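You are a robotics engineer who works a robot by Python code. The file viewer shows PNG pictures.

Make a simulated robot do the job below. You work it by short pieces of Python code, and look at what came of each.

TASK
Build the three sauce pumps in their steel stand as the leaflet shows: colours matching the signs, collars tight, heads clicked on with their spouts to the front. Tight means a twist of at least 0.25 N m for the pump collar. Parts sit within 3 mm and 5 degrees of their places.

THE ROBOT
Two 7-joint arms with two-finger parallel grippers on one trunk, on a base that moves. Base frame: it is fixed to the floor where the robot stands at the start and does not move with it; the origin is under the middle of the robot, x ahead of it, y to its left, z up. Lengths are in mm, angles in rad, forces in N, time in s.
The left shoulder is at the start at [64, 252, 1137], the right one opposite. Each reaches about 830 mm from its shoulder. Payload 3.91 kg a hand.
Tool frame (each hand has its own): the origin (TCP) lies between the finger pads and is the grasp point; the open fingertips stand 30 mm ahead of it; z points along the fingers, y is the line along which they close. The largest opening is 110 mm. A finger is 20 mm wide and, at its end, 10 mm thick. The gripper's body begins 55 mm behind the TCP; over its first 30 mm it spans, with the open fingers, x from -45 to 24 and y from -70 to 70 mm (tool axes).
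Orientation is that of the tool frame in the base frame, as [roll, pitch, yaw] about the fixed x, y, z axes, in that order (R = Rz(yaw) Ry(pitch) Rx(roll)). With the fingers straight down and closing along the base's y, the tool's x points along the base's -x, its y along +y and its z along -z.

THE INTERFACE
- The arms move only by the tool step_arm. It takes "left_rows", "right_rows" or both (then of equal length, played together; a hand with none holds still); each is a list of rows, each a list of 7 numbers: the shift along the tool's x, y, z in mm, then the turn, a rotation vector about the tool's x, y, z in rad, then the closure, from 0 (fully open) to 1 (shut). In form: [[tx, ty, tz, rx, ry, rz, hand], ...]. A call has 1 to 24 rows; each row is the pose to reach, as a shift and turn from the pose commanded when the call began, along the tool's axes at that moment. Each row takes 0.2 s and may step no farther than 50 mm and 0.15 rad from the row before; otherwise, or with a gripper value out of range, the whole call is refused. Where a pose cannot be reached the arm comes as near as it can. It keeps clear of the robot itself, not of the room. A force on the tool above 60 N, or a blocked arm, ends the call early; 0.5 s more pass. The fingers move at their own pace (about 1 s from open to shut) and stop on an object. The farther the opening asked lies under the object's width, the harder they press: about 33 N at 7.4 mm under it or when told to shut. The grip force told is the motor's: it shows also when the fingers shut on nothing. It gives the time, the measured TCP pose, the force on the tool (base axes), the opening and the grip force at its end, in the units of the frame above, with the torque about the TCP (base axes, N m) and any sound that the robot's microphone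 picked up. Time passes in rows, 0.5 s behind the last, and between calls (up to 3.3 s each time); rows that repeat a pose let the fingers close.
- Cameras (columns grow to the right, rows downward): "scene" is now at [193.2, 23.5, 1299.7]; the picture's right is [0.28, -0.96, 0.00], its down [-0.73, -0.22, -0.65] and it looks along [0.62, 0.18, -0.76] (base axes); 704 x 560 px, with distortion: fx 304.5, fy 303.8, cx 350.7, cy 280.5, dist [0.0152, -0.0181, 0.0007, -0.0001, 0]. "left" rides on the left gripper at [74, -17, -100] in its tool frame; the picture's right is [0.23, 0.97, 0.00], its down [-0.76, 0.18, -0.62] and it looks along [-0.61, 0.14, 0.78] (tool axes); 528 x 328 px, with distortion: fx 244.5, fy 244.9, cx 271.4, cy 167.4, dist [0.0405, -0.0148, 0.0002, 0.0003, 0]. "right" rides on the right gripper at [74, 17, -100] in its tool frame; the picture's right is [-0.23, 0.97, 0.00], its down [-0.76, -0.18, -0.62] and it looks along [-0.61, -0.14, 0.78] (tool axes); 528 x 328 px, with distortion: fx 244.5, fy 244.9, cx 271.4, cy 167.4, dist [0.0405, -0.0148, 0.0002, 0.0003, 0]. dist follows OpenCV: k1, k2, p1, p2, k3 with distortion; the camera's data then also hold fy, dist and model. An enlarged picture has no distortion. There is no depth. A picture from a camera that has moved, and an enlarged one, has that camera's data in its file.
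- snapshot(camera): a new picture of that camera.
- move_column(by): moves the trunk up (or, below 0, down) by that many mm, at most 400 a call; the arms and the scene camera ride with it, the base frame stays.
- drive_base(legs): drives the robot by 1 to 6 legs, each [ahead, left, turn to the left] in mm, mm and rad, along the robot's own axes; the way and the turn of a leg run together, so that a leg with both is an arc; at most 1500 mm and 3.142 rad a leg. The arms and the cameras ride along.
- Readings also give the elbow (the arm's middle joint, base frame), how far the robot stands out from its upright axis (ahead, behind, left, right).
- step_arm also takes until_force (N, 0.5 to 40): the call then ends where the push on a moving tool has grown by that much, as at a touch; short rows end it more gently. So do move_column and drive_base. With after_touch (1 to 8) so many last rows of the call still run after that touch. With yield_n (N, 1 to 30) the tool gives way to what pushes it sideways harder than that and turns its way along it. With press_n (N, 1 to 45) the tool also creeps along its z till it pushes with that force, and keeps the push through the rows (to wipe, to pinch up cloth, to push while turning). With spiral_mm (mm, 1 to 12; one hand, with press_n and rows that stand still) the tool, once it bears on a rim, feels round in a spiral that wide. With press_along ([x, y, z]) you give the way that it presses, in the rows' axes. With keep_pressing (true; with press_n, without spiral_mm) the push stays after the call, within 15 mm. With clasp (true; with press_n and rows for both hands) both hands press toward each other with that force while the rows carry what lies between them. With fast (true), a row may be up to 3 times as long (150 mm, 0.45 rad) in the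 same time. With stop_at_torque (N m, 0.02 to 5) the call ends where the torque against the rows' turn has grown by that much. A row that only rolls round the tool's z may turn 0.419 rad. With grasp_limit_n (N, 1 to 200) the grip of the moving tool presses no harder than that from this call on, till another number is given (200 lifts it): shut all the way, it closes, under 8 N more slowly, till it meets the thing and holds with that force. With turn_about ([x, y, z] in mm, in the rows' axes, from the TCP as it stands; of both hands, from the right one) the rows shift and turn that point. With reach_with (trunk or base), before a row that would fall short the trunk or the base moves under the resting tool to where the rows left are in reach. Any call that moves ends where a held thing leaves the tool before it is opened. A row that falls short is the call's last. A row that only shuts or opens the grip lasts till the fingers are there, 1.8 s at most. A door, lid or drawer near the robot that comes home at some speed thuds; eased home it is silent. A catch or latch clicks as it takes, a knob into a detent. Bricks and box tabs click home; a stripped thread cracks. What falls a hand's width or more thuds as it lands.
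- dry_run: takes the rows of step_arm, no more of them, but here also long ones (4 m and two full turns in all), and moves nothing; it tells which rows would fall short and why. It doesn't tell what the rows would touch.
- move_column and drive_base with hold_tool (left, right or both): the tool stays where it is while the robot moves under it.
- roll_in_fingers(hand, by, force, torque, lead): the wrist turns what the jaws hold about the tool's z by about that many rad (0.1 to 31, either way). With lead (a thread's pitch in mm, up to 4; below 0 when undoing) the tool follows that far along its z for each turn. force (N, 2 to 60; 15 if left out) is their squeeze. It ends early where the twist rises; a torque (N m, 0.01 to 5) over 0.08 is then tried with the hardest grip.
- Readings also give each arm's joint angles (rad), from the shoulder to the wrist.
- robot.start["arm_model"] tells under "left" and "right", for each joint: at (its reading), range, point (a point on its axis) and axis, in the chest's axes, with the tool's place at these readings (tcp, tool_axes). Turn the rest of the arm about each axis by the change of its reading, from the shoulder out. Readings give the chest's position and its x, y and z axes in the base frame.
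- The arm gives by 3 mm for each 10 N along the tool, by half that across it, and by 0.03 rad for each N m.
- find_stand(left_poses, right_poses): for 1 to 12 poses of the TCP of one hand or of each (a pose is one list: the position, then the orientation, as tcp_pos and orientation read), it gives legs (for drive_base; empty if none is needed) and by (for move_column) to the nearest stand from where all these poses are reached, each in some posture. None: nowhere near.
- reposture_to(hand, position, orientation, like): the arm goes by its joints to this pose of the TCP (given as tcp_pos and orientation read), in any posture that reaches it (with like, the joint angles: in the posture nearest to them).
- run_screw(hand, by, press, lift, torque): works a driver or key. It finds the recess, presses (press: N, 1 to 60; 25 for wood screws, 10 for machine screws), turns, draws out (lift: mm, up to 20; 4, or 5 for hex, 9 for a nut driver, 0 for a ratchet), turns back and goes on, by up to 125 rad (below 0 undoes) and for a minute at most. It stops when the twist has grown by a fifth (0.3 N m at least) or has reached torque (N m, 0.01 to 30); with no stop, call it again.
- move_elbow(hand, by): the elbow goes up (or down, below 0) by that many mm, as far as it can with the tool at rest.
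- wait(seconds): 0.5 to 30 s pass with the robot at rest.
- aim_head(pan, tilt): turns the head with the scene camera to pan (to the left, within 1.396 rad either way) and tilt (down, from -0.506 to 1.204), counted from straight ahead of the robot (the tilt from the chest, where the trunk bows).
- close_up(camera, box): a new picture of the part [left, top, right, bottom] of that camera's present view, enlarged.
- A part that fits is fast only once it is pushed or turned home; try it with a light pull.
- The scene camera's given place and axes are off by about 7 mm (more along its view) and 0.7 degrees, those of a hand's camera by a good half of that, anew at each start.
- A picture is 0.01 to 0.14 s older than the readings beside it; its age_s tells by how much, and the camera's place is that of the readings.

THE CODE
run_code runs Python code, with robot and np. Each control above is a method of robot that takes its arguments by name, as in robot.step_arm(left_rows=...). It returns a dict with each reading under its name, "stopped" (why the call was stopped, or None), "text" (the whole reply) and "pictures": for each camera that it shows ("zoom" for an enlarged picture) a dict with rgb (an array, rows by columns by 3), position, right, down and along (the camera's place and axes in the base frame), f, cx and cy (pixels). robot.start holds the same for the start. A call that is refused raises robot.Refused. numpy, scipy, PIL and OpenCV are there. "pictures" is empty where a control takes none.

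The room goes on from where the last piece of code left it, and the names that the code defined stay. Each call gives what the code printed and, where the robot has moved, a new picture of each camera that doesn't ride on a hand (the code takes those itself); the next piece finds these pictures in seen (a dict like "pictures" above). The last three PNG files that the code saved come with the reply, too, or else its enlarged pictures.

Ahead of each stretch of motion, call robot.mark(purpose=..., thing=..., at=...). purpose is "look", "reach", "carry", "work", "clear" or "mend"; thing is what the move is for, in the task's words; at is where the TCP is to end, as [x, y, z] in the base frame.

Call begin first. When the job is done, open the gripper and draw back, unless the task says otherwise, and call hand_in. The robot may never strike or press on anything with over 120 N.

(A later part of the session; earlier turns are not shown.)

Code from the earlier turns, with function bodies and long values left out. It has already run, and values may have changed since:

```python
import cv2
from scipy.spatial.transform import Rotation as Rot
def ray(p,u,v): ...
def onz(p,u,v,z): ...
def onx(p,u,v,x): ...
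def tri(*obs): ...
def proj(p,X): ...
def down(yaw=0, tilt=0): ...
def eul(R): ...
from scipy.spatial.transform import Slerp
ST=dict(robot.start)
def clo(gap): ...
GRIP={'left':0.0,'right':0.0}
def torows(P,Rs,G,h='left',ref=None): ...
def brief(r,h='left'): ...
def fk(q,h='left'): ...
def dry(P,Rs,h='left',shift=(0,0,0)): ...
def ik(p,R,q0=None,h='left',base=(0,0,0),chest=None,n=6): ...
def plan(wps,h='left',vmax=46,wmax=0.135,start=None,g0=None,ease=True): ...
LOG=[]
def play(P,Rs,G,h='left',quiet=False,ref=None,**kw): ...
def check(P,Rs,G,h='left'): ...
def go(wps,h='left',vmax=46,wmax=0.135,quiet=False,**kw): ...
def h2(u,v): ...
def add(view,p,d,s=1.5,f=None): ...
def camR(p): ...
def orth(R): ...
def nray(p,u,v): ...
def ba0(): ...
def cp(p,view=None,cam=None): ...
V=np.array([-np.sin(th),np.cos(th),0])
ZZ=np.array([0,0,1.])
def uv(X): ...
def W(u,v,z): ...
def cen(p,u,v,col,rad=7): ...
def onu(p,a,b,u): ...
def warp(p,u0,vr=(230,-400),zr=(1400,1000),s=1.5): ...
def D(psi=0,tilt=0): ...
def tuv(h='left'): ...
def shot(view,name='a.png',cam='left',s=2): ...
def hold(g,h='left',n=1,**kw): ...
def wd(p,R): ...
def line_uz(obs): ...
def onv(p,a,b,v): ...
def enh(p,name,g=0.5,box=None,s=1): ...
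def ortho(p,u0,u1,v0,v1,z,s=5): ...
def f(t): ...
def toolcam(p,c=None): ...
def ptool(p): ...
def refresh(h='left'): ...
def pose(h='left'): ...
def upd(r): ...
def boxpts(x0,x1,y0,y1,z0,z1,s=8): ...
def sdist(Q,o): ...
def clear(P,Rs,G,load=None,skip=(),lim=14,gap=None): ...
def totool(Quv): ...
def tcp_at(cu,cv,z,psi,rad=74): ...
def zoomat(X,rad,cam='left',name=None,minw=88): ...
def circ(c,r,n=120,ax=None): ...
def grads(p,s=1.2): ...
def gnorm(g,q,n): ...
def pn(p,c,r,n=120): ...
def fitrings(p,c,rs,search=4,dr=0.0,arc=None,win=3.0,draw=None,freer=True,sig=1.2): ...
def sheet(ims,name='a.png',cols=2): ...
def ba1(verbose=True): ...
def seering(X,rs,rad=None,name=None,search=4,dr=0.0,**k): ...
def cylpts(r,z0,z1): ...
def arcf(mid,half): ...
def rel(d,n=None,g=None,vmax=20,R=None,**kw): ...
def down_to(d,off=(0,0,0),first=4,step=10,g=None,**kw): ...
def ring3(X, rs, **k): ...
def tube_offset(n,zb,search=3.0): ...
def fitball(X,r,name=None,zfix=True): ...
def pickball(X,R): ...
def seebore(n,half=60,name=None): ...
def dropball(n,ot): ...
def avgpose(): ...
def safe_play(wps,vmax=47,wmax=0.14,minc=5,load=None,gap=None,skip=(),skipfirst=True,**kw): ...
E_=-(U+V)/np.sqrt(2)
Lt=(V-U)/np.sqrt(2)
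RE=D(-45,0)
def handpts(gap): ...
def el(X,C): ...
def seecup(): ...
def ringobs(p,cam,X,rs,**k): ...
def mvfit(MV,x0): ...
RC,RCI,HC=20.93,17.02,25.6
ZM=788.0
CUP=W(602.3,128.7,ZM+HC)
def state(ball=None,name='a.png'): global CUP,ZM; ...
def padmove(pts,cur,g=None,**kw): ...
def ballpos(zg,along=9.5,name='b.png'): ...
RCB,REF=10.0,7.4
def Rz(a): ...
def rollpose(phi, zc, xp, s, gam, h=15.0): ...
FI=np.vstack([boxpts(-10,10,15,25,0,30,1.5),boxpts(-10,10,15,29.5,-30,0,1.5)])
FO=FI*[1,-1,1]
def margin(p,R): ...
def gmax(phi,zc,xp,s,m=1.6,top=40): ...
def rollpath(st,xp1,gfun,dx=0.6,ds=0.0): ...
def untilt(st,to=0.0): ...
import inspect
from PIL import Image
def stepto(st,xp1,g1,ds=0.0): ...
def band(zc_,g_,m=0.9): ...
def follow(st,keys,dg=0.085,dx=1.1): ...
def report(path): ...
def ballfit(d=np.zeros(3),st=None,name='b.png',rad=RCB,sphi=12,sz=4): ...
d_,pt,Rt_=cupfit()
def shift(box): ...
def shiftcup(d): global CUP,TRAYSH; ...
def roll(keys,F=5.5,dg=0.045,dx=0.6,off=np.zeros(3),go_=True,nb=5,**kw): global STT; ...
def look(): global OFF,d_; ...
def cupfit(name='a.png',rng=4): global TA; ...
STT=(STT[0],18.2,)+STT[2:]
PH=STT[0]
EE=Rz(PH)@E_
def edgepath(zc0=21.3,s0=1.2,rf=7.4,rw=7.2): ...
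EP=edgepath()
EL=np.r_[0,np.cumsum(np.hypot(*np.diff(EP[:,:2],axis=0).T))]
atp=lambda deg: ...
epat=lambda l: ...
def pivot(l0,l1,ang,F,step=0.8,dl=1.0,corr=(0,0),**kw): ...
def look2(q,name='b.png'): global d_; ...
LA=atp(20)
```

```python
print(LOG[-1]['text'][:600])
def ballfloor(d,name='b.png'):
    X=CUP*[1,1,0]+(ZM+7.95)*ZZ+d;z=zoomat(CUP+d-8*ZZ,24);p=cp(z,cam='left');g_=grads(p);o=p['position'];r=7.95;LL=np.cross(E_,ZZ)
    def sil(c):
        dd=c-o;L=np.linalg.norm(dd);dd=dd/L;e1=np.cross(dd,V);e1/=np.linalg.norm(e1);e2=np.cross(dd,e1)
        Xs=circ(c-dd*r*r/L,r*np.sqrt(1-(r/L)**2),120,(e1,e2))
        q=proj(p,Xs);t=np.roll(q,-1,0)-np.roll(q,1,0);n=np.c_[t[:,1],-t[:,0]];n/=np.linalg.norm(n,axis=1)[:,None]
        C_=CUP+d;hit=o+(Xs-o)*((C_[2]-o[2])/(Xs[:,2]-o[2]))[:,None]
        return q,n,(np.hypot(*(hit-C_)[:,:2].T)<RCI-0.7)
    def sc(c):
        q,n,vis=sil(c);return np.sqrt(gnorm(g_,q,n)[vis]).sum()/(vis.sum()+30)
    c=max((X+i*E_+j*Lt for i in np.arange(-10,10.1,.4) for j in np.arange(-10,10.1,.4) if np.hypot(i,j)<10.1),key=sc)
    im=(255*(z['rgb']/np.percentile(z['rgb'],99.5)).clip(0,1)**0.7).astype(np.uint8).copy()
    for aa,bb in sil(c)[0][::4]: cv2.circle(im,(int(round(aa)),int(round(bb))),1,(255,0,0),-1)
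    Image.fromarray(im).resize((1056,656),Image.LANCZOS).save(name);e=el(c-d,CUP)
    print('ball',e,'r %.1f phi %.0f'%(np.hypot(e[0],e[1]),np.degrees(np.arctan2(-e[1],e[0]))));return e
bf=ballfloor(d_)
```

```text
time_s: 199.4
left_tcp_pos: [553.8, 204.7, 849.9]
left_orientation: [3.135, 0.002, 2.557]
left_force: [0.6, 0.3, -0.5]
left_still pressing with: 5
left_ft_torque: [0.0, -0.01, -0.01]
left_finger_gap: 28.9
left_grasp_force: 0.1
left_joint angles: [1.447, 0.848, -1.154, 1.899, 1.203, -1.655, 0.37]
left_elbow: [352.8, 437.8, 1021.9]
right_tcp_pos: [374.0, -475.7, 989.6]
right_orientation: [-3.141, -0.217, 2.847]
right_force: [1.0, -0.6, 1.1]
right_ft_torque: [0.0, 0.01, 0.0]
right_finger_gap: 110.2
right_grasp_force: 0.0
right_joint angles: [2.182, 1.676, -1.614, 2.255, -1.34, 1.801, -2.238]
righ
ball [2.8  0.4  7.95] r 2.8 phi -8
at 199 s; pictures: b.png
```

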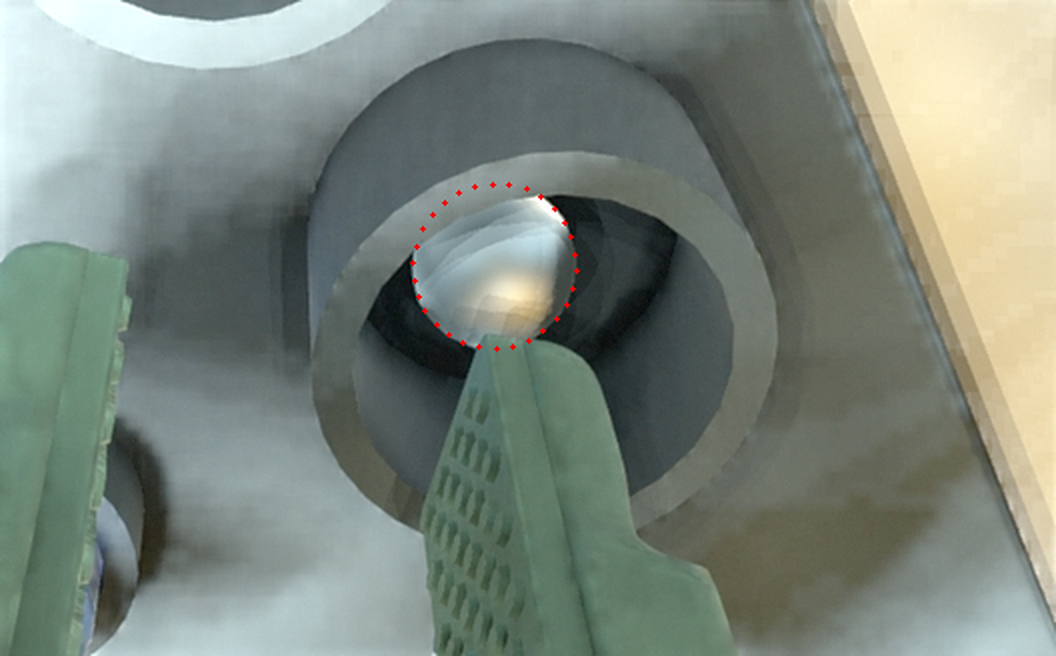

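```python
HG=10.85
FI0=FI-[0,15,0];FO0=FO+[0,15,0]
def setgap(h):
    global FI,FO,HG
    HG=h;FI=FI0+[0,h,0];FO=FO0-[0,h,0]
setgap(10.85)
def rollpose(phi,zc,xp,s,gam):
    R=Rz(phi)@RE@Rot.from_euler('y',-gam).as_matrix();e=Rz(phi)@E_
    cpnt=CUP*[1,1,0]+(ZM+zc)*ZZ+(RCB-REF)*e
    return cpnt-R@np.array([xp,HG,30-s]),R
def lohi(zc_,s_,g_,m=1.0):
    xs=np.arange(-6,7.01,0.25);ok=np.array([margin(*rollpose(0.1,zc_,x_,s_,np.radians(g_)))>=m for x_ in xs])
    return (xs[ok].min(),xs[ok].max()) if ok.any() else None
def loopkeys(st,gmax_,gmin_=0,xlo=-4,xhi=6.5,m=1.0,back=True):
    up=[];cur=st
    for g_ in list(np.arange(np.degrees(st[4])+7,gmax_-2,7))+[gmax_]:
        lo,hi=lohi(cur[1],cur[3],g_,m);x_=max(lo,xlo) if not up else max(lo,cur[2]);up.append((x_,g_));cur=follow(cur,[up[-1]])[-1]
    for it in range(2):
        lo,hi=lohi(cur[1],cur[3],gmax_,m)
        if min(hi,xhi)>cur[2]+0.1: up.append((min(hi,xhi),gmax_));cur=follow(cur,[up[-1]])[-1]
    top=cur;dn=[]
    for g_ in list(np.arange(gmax_-7,gmin_+2,-7))+[gmin_]:
        lo,hi=lohi(cur[1],cur[3],g_,m);dn.append((min(hi,cur[2]),g_));cur=follow(cur,[dn[-1]])[-1]
    return up,dn,top,cur
st=(np.radians(6),13.4,0,1.3,0)
for k,(gm,xl) in enumerate(((31,-3),(36,-3),(42,-3.5),(45,-4))):
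    a=follow(st,[(xl,0)]);up,dn,top,cur=loopkeys(a[-1],gm,xlo=xl)
    path=a+follow(a[-1],up+dn,0.055,0.7);PR=[rollpose(*s_) for s_ in path];P=np.array([a for a,b in PR]);Rs=np.array([b for a,b in PR])
    print(k,len(path),'top',np.round(top[1:4],2),'end',np.round(cur[1:4],2),'phi',np.degrees([min(s_[0] for s_ in path),max(s_[0] for s_ in path)]).round(1),min(margin(*pr) for pr in PR).round(1),clear(P,Rs,np.full(len(P),.8),gap=21.7,skip=('hold2','mat'),lim=6))
    print('   ',up,dn);st=cur
```

```text
0 33 top [16.48  5.75  1.3 ] end [15.79  4.    1.3 ] phi [-3.7 22.4] 1.0 ({('body', 'pis2'): (3.6, 32), ('finger', 'hold1'): (5.2, 5), ('body', 'pis1'): (4.6, 19)}, 'wrist dist', 343, 433)
    [(np.float64(-2.5), np.float64(7.0)), (np.float64(-0.75), np.float64(14.0)), (np.float64(1.25), np.float64(21.0)), (np.float64(3.0), np.float64(28.0)), (np.float64(3.5), 31), (np.float64(5.75), 31)] [(np.float64(4.75), np.int64(24)), (np.float64(4.25), np.int64(17)), (np.float64(4.0), np.int64(10)), (np.float64(4.0), np.int64(3)), (np.float64(4.0), 0)]
1 42 top [19.87  6.5   1.3 ] end [18.91  4.    1.3 ] phi [-5.4 21.9] 0.5 ({('body', 'pis2'): (4.0, 0), ('finger', 'hold1'): (3.2, 9)}, 'wrist dist', 332, 432)
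    [(np.float64(-3.0), np.float64(7.0)), (np.float64(-1.5), np.float64(14.0)), (np.float64(0.25), np.float64(21.0)), (np.float64(2.0), np.float64(28.0)), (np.float64(3.5), 36), (6.5, 36)] [(np.float64(6.5), np.int64(29)), (np.float64(4.75), np.int64(22)), (np.float64(4.25), np.int64(15)), (np.float64(4.0), np.int64(8)), (np.float64(4.0), 0)]
2 49 top [23.87  6.5   1.3 ] end [23.15  4.    1.3 ] phi [-9.8 17.5] 0.8 ({('finger', 'hold1'): (1.9, 8)}, 'wrist dist', 325, 430)
    [(np.float64(-3.25), np.float64(7.0)), (np.float64(-2.25), np.float64(14.0)), (np.float64(-1.0), np.float64(21.0)), (np.float64(0.5), np.float64(28.0)), (np.float64(1.75), np.float64(35.0)), (np.float64(3.0), 42), (6.5, 42)] [(np.float64(6.5), np.int64(35)), (np.float64(6.5), np.int64(28)), (np.float64(6.5), np.int64(21)), (np.float64(4.25), np.int64(14)), (np.float64(4.0), np.int64(7)), (np.float64(4.0), 0)]
3 55 top [29.22  6.5   1.3 ] end [29.22  6.5   1.3 ] phi [-16.1  10.6] 1.1 ({('finger', 'hold1'): (-0.3, 7)}, 'wrist dist', 327, 431)
    [(np.float64(-3.75), np.float64(7.0)), (np.float64(-3.0), np.float64(14.0)), (np.float64(-2.25), np.float64(21.0)), (np.float64(-1.5), np.float64(28.0)), (np.float64(-0.5), np.float64(35.0)), (np.float64(0.5), np.float64(42.0)), (np.float64(0.75), 45), (6.5, 45)] [(np.float64(6.5), np.int64(38)), (np.float64(6.5), np.int64(31)), (np.float64(6.5), np.int64(24)), (np.float64(6.5), np.int64(17)), (np.float64(6.5), np.int64(10)), (np.float64(6.5), np.int64(3)), (np.float64(6.5), 0)]
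at 199 s; pictures: none, as the robot has not moved
```

```python
PH=np.radians(10);EE=Rz(PH)@E_;TT=Rz(PH)@Lt;RH=Rz(PH)@RE
def tipnow():
    global d_
    d_,pt,Rt_=cupfit();tip=pt+Rt_@[0,ST['left_finger_gap']/2,30];c=np.array([(tip-CUP)@EE,(tip-CUP)@TT,tip[2]-ZM]);print('pad tip',c.round(2),'gap',ST['left_finger_gap']);return c,pt,Rt_
def tipmove(pts,pt,Rt_,g,turn=False,**kw):
    """pts: (along,lat,z) of the inner pad's tip; pt,Rt_: the true pose now"""
    P=np.array([CUP*[1,1,0]+q[0]*EE+q[1]*TT+(ZM+q[2])*ZZ-RH@[0,g/2,30] for q in pts])
    Rs=np.array([RH if turn else Rt_]*len(P))
    if turn: Rs[0]=Slerp([0,1],Rot.from_matrix([Rt_,RH]))(0.5).as_matrix()
    robot.mark(purpose='mend',thing='ball',at=P[-1].round().tolist())
    return play(P,Rs,np.full(len(P),clo(g)),ref=(pt,Rt_),**kw)
c,pt,Rt_=tipnow()
tipmove([(3,-1.5,32),(-1.6,0,30),(-2.1,0,27.5)],pt,Rt_,26.5,turn=True)
c,pt,Rt_=tipnow();bf=ballfloor(d_)
```

```text
seen shift [-0.09  0.03  0.24] tray turn deg 0.69 px 0.25 314
pad tip [ 9.25 -1.99 31.94] gap 28.9
t 200.3 stop None pos [560.7, 217.2, 845.0] ori [-3.138, -0.006, 2.705] F [-0.4, -0.2, -0.2] T [0.02, 0.0, 0.01] gap 26.2 gf 0.1
   q [1.431, 0.857, -1.131, 1.862, 1.206, -1.651, 0.471] elbow [351.9, 440.7, 1022.3]
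   >> left joints allow a turn about the tool's z of: [3.491, -2.618]
seen shift [ 0.45 -1.05  0.12] tray turn deg 0.56 px 0.25 291
pad tip [-2.48 -0.29 27.94] gap 26.2
ball [2.8  0.4  7.95] r 2.8 phi -8
at 200 s; pictures: scene, a.png, b.png
```

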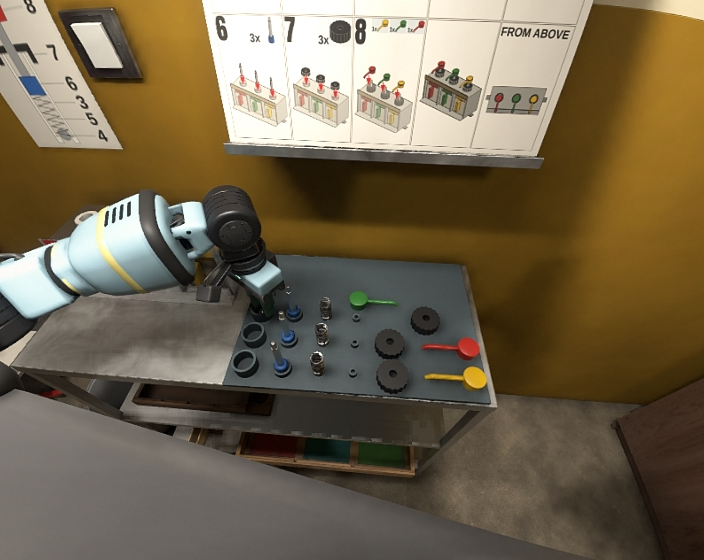

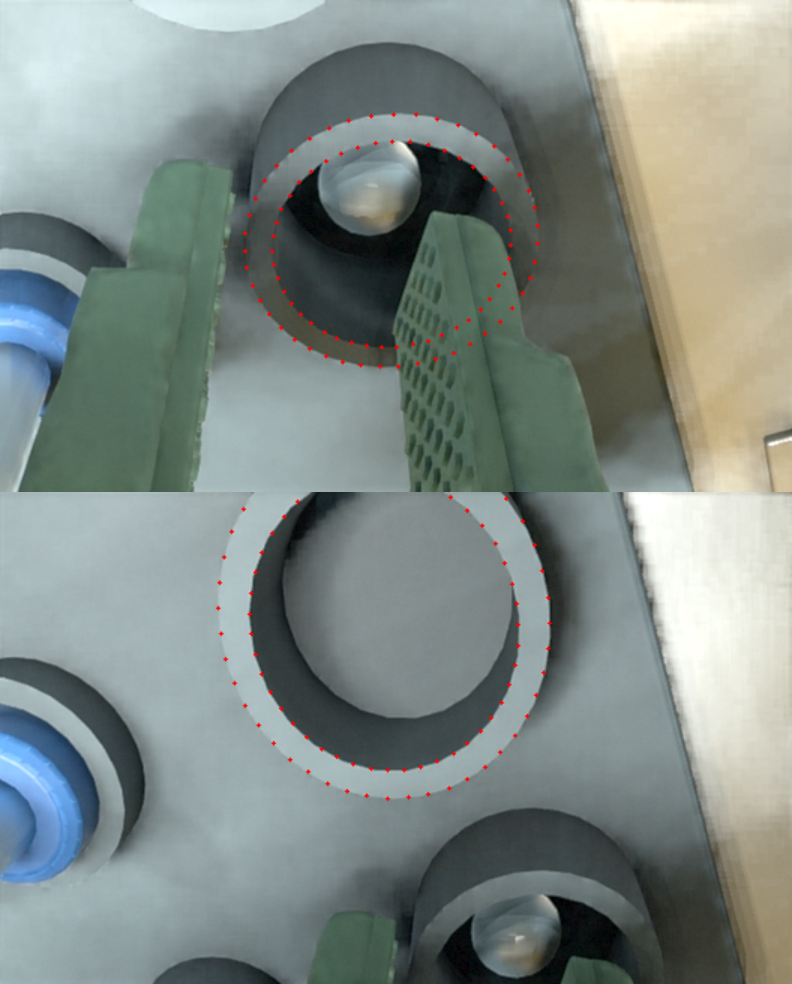

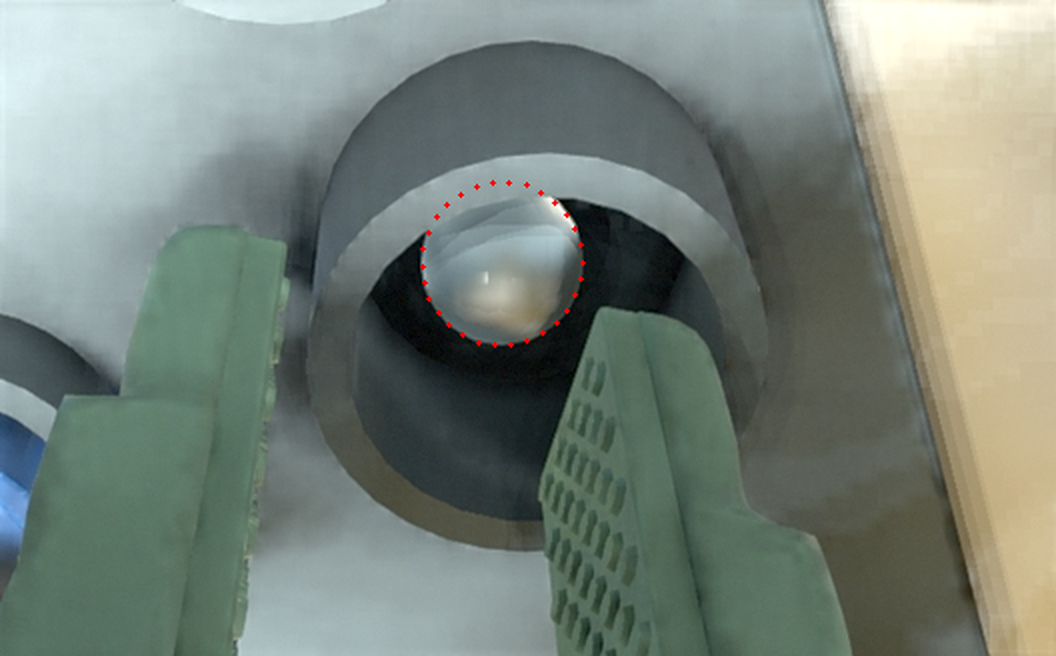

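```python
pts=[(-2.3,0,23),(-2.2,0,18),(-2.1,0,14.8),(-0.8,0,14.1),(0.8,0,13.5),(2.3,0,13.1),(2.3,0,13.1),(0,0,12.6),(-1.0,0,9),(-1.2,0,5),(-1.2,0,2)]
P=np.array([CUP*[1,1,0]+q[0]*EE+q[1]*TT+(ZM+q[2])*ZZ-RH@[0,13.1,30] for q in pts])
print(clear(P,np.array([RH]*len(P)),np.full(len(P),.8),gap=26.2,skip=('hold2','mat'),lim=8))
robot.mark(purpose='mend',thing='ball',at=P[-1].round().tolist())
play(P,np.array([Rt_]*len(P)),np.full(len(P),GRIP['left']),ref=(pt,Rt_),until_force=5)
c,pt,Rt_=tipnow();bf=ballfloor(d_)
```

```text
({('body', 'pis1'): (6.9, 6)}, 'wrist dist', 427, 432)
t 202.3 stop stopped in row 7 (left hand): the force on the tool changed by as much as was asked; the commanded pose now lies on the row's line, as far along as the tool got pos [558.4, 214.1, 834.8] ori [3.141, -0.005, 2.705] F [-0.4, 0.4, 0.3] T [0.02, 0.0, -0.03] gap 26.3 gf 0.3
   q [1.408, 0.848, -1.141, 1.859, 1.182, -1.632, 0.476] elbow [350.8, 439.6, 1017.2]
   >> left joints allow a turn about the tool's z of: [3.491, -2.793] | stopped in row 7 (left hand): the force on the tool changed by as much as was asked; the commanded pose now lies on the row's line, as far along as the tool got
seen shift [0.91 0.64 0.21] tray turn deg 0.64 px 0.25 315
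pad tip [ 2.09  0.42 15.62] gap 26.3
ball [ 4.8  -0.4   7.95] r 4.8 phi 5
at 202 s; pictures: scene, a.png, b.png
```

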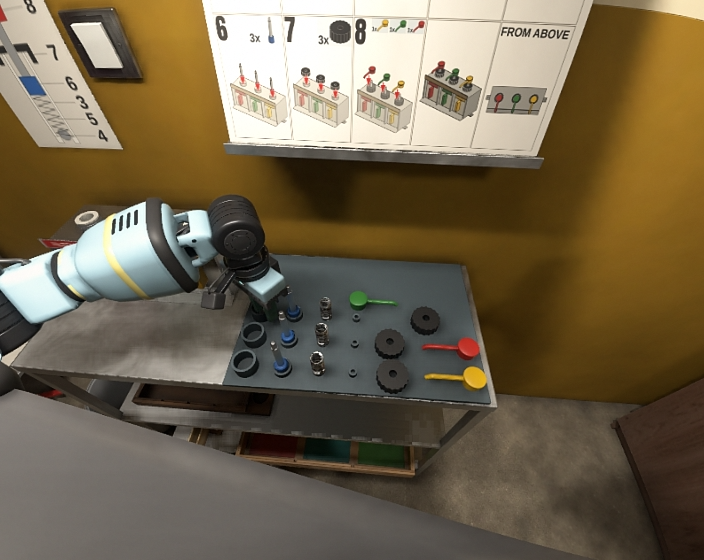

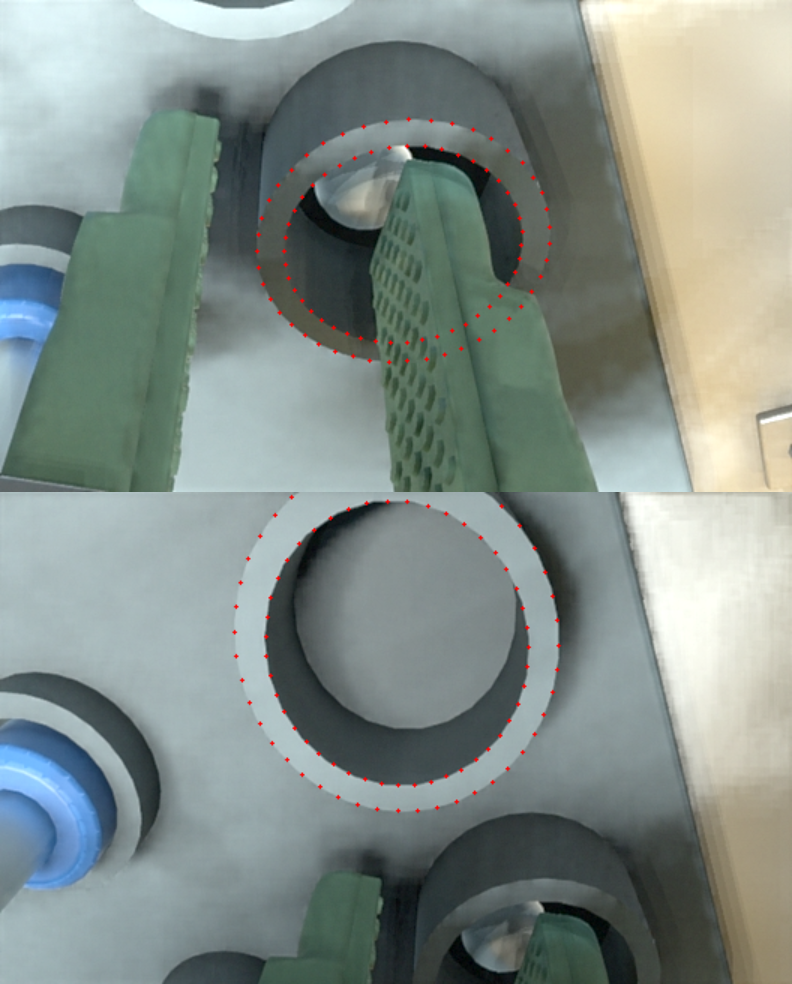

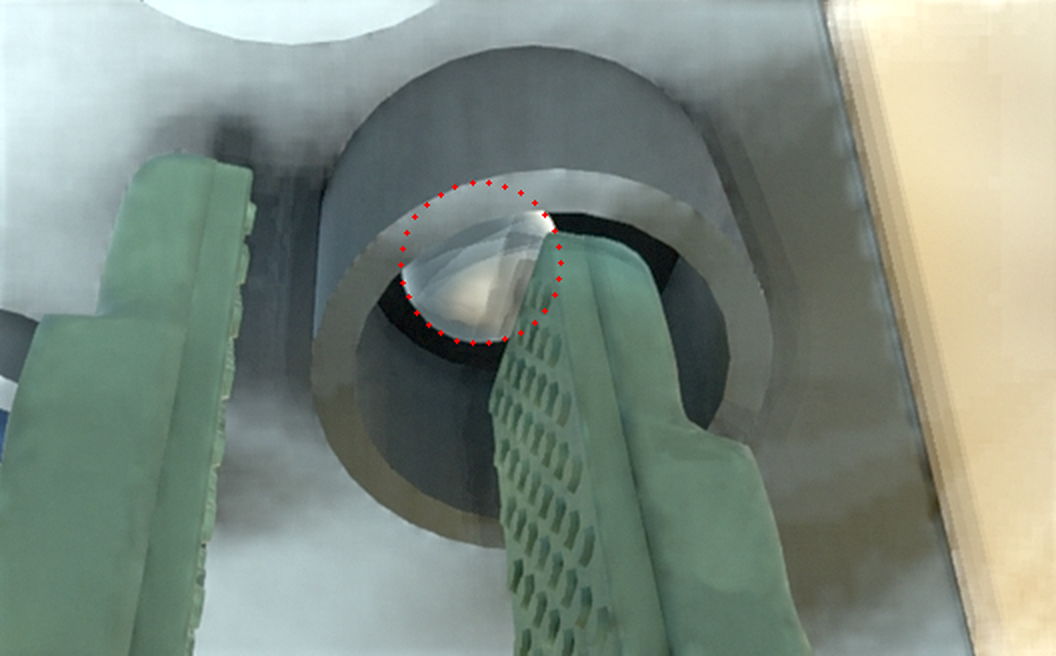

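```python
pts=[(-0.5,0,16),(-2.5,0,15),(-2.6,0,12.3),(-2.3,0,11.4),(-0.8,0,11.8),(0.8,0,12.3),(2.2,0,12.8),(0.2,0,12.8),(-1.6,0,12),(-1.6,0,8),(-1.5,0,4.5)]
P=np.array([CUP*[1,1,0]+q[0]*EE+q[1]*TT+(ZM+q[2])*ZZ-RH@[0,13.1,30] for q in pts])
robot.mark(purpose='mend',thing='ball',at=P[-1].round().tolist())
play(P,np.array([Rt_]*len(P)),np.full(len(P),GRIP['left']),ref=(pt,Rt_),until_force=7)
c,pt,Rt_=tipnow();bf=ballfloor(d_)
```

```text
t 205.0 stop None pos [560.3, 216.4, 821.6] ori [-3.141, -0.005, 2.705] F [0.1, 0.2, -0.5] T [0.02, 0.02, 0.01] gap 26.2 gf 0.2
   q [1.391, 0.846, -1.145, 1.834, 1.166, -1.609, 0.457] elbow [347.3, 440.5, 1013.2]
   >> left joints allow a turn about the tool's z of: [3.491, -2.793]
seen shift [-1.4   0.49 -0.51] tray turn deg 0.58 px 0.25 301
pad tip [-2.05  0.09  4.05] gap 26.2
ball [ 8.8  -1.2   7.95] r 8.9 phi 8
at 205 s; pictures: scene, a.png, b.png
```

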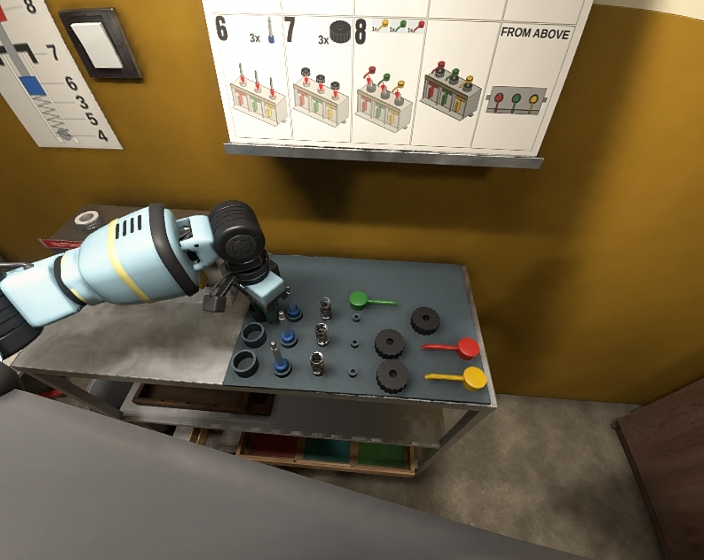

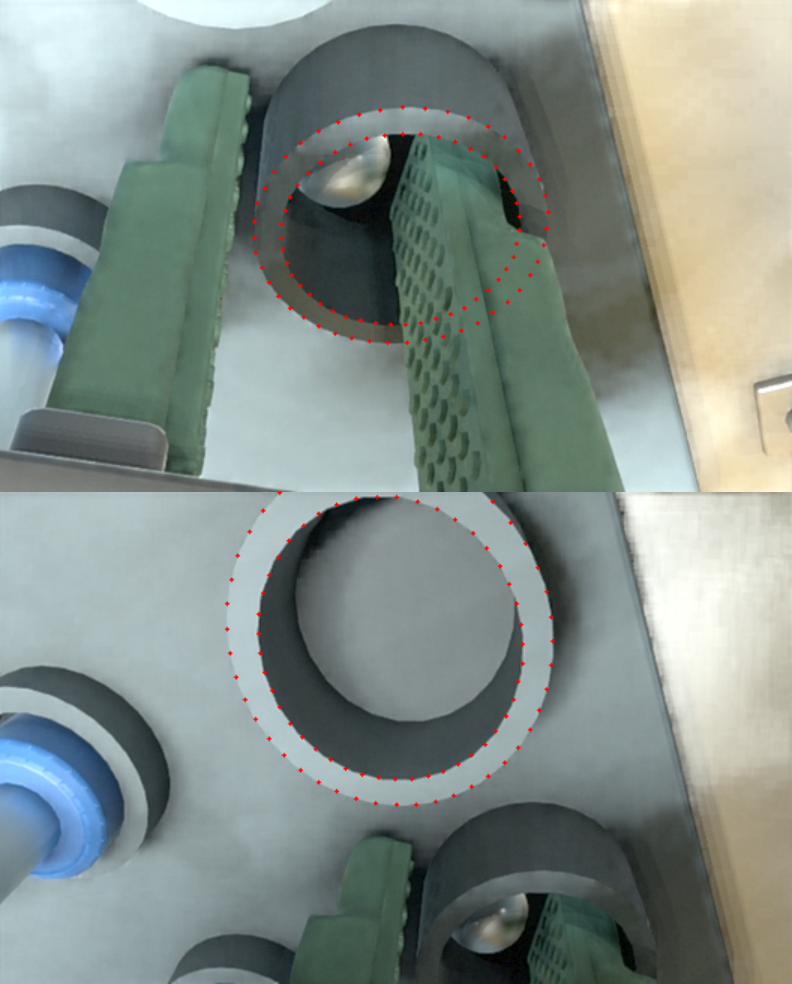

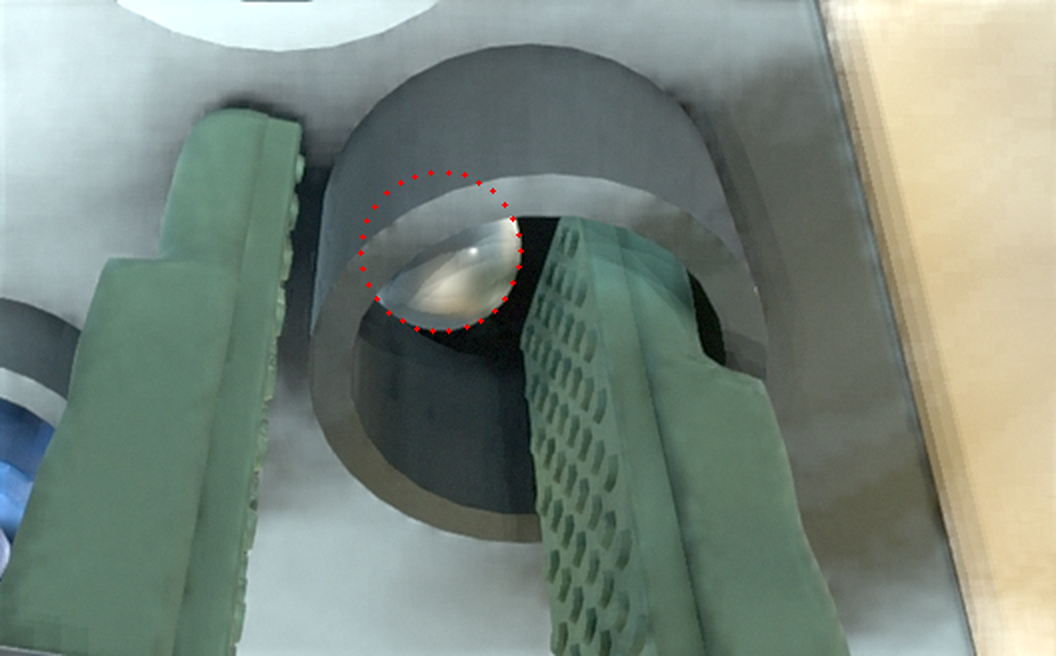

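```python
pts=[(0.7,0,3),(0.7,0,2),(0.7,0,1),(0.7,0,0),(0.7,0,-1),(0.7,0,-2)]
P=np.array([CUP*[1,1,0]+q[0]*EE+q[1]*TT+(ZM+q[2])*ZZ-RH@[0,10.45,30] for q in pts])
robot.mark(purpose='mend',thing='ball',at=P[-1].round().tolist())
play(P,np.array([Rt_]*len(P)),np.full(len(P),clo(21)),ref=(pt,Rt_),until_force=2.5)
c,pt,Rt_=tipnow();bf=ballfloor(d_)
```

```text
t 206.7 stop stopped in row 6 (left hand): the force on the tool changed by as much as was asked; the commanded pose now lies on the row's line, as far along as the tool got pos [560.3, 216.7, 818.1] ori [-3.141, -0.005, 2.705] F [0.0, -0.6, 1.2] T [0.04, -0.03, 0.01] gap 20.7 gf 0.1
   q [1.386, 0.843, -1.148, 1.831, 1.159, -1.602, 0.456] elbow [349.7, 437.1, 1009.4]
   >> left joints allow a turn about the tool's z of: [3.491, -2.793] | stopped in row 6 (left hand): the force on the tool changed by as much as was asked; the commanded pose now lies on the row's line, as far along as the tool got
seen shift [-0.31  0.02  0.23] tray turn deg 0.56 px 0.25 293
pad tip [ 1.19 -0.24  0.46] gap 20.7
ball [ 9.2  -1.2   7.95] r 9.3 phi 7
at 207 s; pictures: scene, a.png, b.png
```

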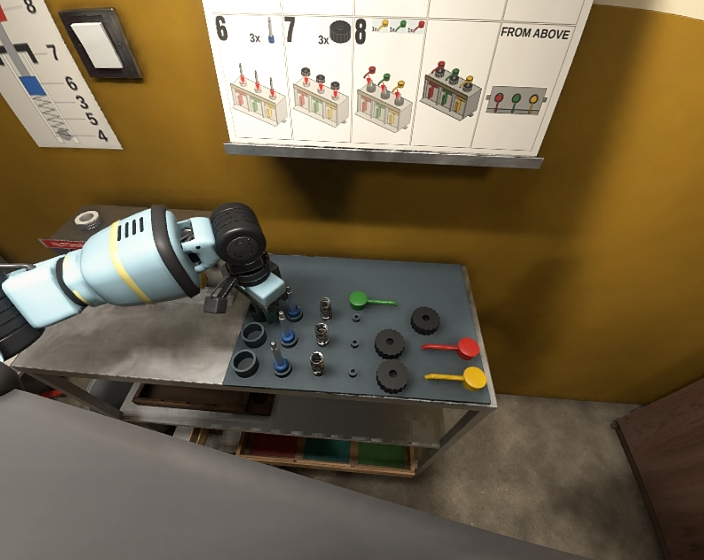

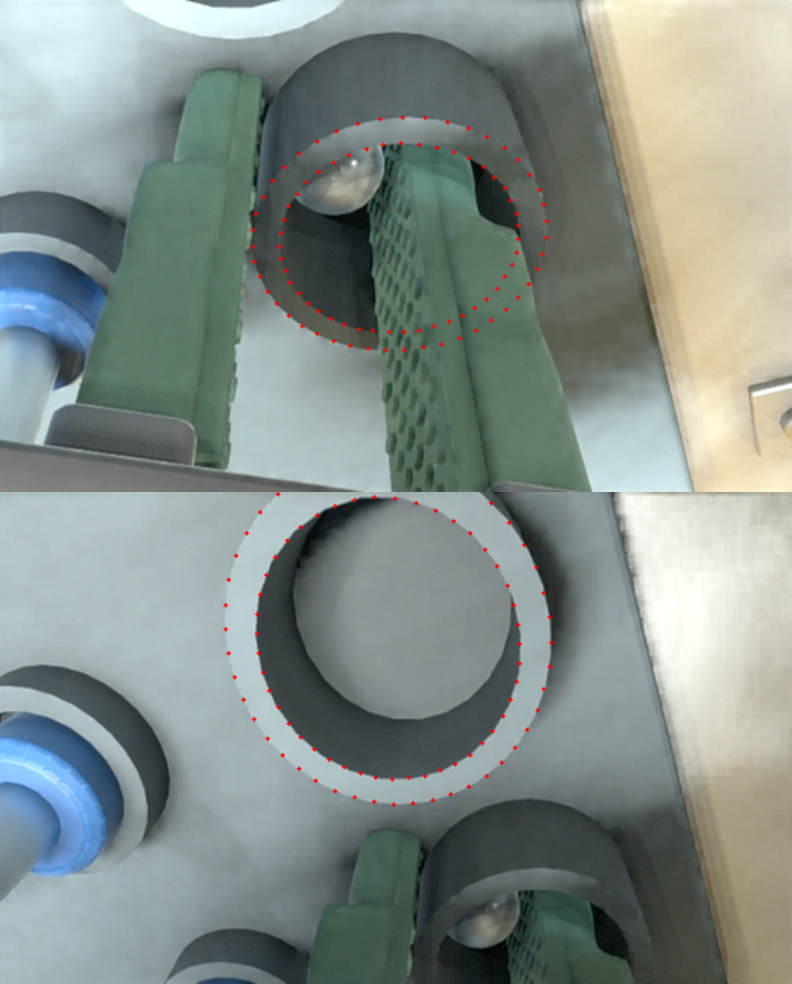

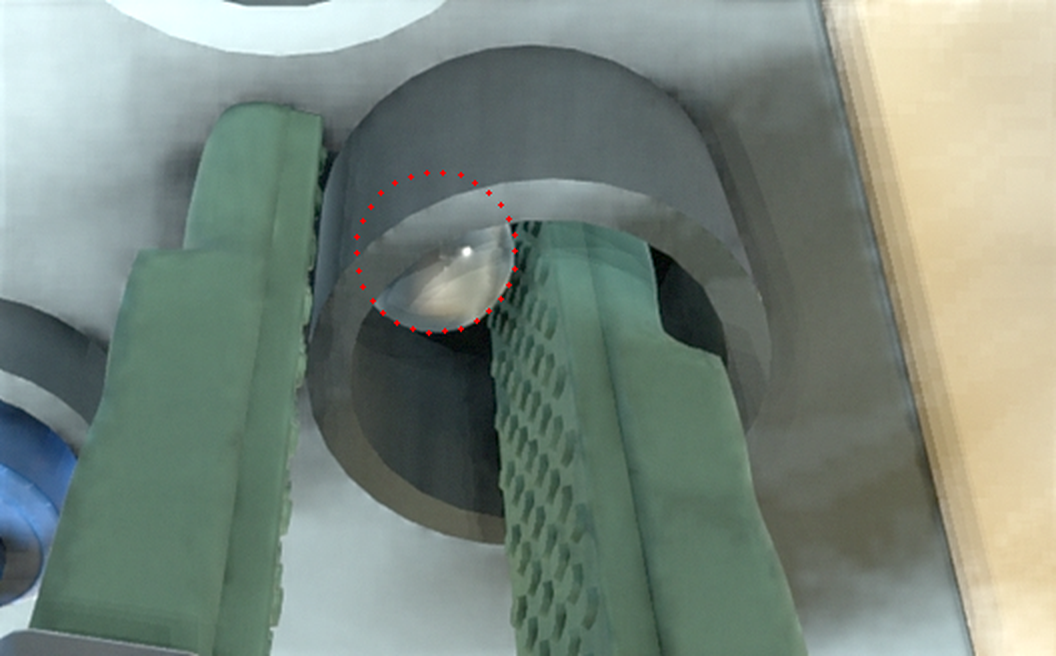

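```python
def follow(st,keys,dg=0.055,dx=0.7):
    out=[]
    for k in keys:
        x1,g1=k[0],np.radians(k[1]);s1=k[2] if len(k)>2 else st[3]
        n=int(np.ceil(max(abs(g1-st[4])/dg,abs(x1-st[2])/dx,abs(s1-st[3])/dx,1e-6)));x0,g0,s0=st[2],st[4],st[3]
        for i in range(1,n+1):
            st=stepto(st,x0+(x1-x0)*i/n,g0+(g1-g0)*i/n,(s1-s0)/n);out.append(st)
    return out
src=inspect.getsource(roll).replace('gap=30,','gap=2*HG,');exec(src)
STT=(np.radians(10),8.1,0.25,7.65,0.0)
roll([(0.25,0,7.6),(0.25,0,7.55),(0.25,0,7.5),(0.25,0,7.4),(0.2,0,4),(-1.0,0,1.5),(-2.8,0,1.5)],dx=0.65)
look()
```

```text
rows 17 min margin 0.5 phi [ 0.1 10. ] ({('body', 'pis2'): (5.4, 16)}, 'wrist dist', 425, 432)
end: phi 0.1 zc 14.25 xp -2.80 s 1.50 gam 0.0
t 210.6 stop None pos [555.7, 217.2, 830.5] ori [3.132, -0.007, 2.537] F [3.2, 5.2, -0.3] T [0.17, -0.06, 0.0] gap 21.8 gf 2.9
   q [1.407, 0.86, -1.15, 1.871, 1.175, -1.625, 0.311] elbow [343.9, 442.6, 1020.6]
   >> left joints allow a turn about the tool's z of: [3.316, -2.967]
seen shift [ 0.19  0.17 -0.16] tray turn deg 0.54 px 0.25 324
true TCP - model (tool axes) [-0.88 -0.25 -0.07] [-0.008  0.006 -0.002] margin 2.8
ball phi 0.1 zc 13.85  in tool: xp -2.09 s 1.01 dist to pad 7.43
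at 211 s; pictures: scene, a.png, b.png
```

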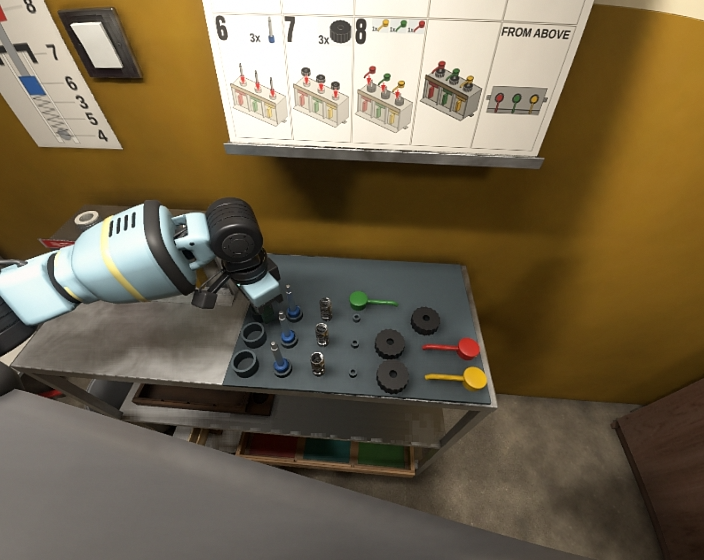

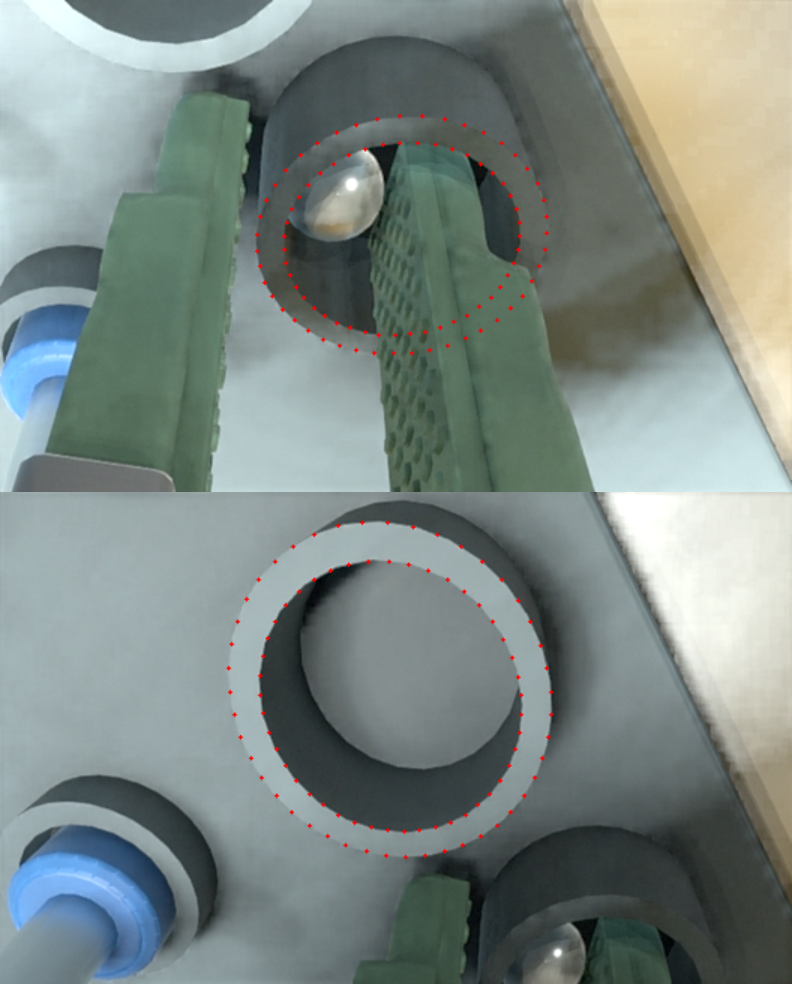

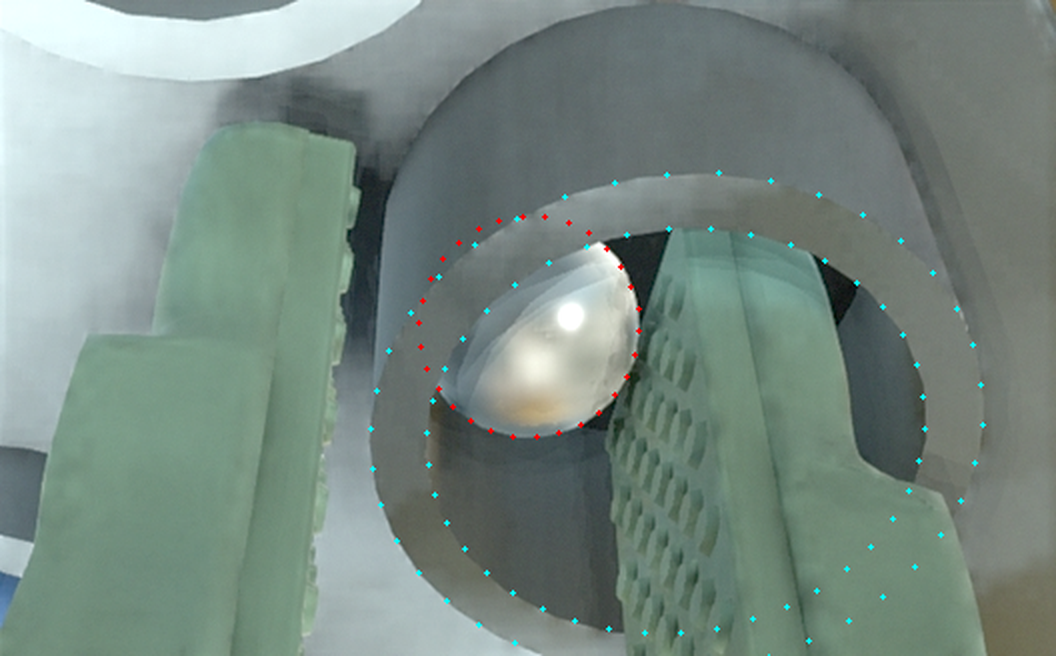

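```python
def cmdpose(s_):
    p_,R_=rollpose(*s_);return p_+R_@[-1.6*s_[4]/0.6,0,0],R_
def roll(keys,F=5.5,dg=0.055,dx=0.7,off=np.zeros(3),go_=True,nb=5,**kw):
    global STT
    path=follow(STT,keys,dg,dx);PR=[rollpose(*s_) for s_ in path];PC=[cmdpose(s_) for s_ in path];P=np.array([a for a,b in PC]);Rs=np.array([b for a,b in PC])
    G=np.full(len(P),GRIP['left']);assert len(P)<=24,len(P)
    p_,R_=cmdpose(STT);o=R_@(np.array(off)*[1,0,1]);ref=(p_+o,R_)
    P=P+np.clip(1-(np.arange(len(P))+1)/nb,0,1)[:,None]*o
    print('rows',len(P),'min margin',round(min(margin(*pr) for pr in PR),1),'phi',np.degrees([min(s_[0] for s_ in path),max(s_[0] for s_ in path)]).round(1),clear(np.array([a for a,b in PR]),Rs,G,gap=2*HG,skip=('hold2','mat'),lim=5)[0])
    txt=robot.dry_run(left_rows=torows(P,Rs,G,ref=ref))['text'];assert 'every row' in txt,txt
    e_=path[-1];print('end: phi %.1f zc %.2f xp %.2f s %.2f gam %.1f'%(np.degrees(e_[0]),e_[1],e_[2],e_[3],np.degrees(e_[4])))
    if not go_: return path
    robot.mark(purpose='mend',thing='ball',at=P[-1].round().tolist())
    r=play(P,Rs,G,ref=ref,press_n=F,press_along=[0,-1,0],keep_pressing=True,quiet=True,**kw);STT=e_
    print('t',r['time_s'],r['stopped'],'F',r['left_force'],'gap',r['left_finger_gap'])
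    assert np.linalg.norm(r['left_force'])>2.5 and not r['stopped']
    return r
roll([(-2.8,6),(-1.2,13),(0.9,21),(3.3,30),(5.7,30)])
look()
assert abs(OFF[0])<1.6 and abs(OFF[1])<1.2
roll([(4.8,23),(4.2,15),(4.0,4),(3.0,0),(-3.2,0)])
look()
```

```text
rows 17 min margin 0.9 phi [ 0.1 25.5] {('body', 'pis1'): (2.8, 16)}
end: phi 25.5 zc 17.36 xp 5.70 s 1.50 gam 30.0
t 214.5 None F [1.2, 4.7, 0.5] gap 21.6
seen shift [-0.23  0.07  0.08] tray turn deg 0.64 px 0.25 326
true TCP - model (tool axes) [-0.23  0.64  0.14] [-0.009  0.    -0.001] margin 0.3
ball phi 13.5 zc 17.56  in tool: xp 7.62 s 2.83 dist to pad 8.02
rows 21 min margin 0.9 phi [-2.9 24.6] {('body', 'pis1'): (3.1, 0), ('body', 'pis2'): (4.3, 11)}
end: phi -2.9 zc 16.70 xp -3.20 s 1.50 gam 0.0
t 219.1 None F [4.6, 4.4, -0.3] gap 21.6
seen shift [-0.16  0.37  0.57] tray turn deg 0.61 px 0.25 324
true TCP - model (tool axes) [-0.83 -0.07  0.15] [-0.012 -0.002 -0.007] margin 2.4
ball phi -7.4 zc 16.70  in tool: xp -1.55 s 1.61 dist to pad 7.61
at 219 s; pictures: scene, a.png, b.png
```

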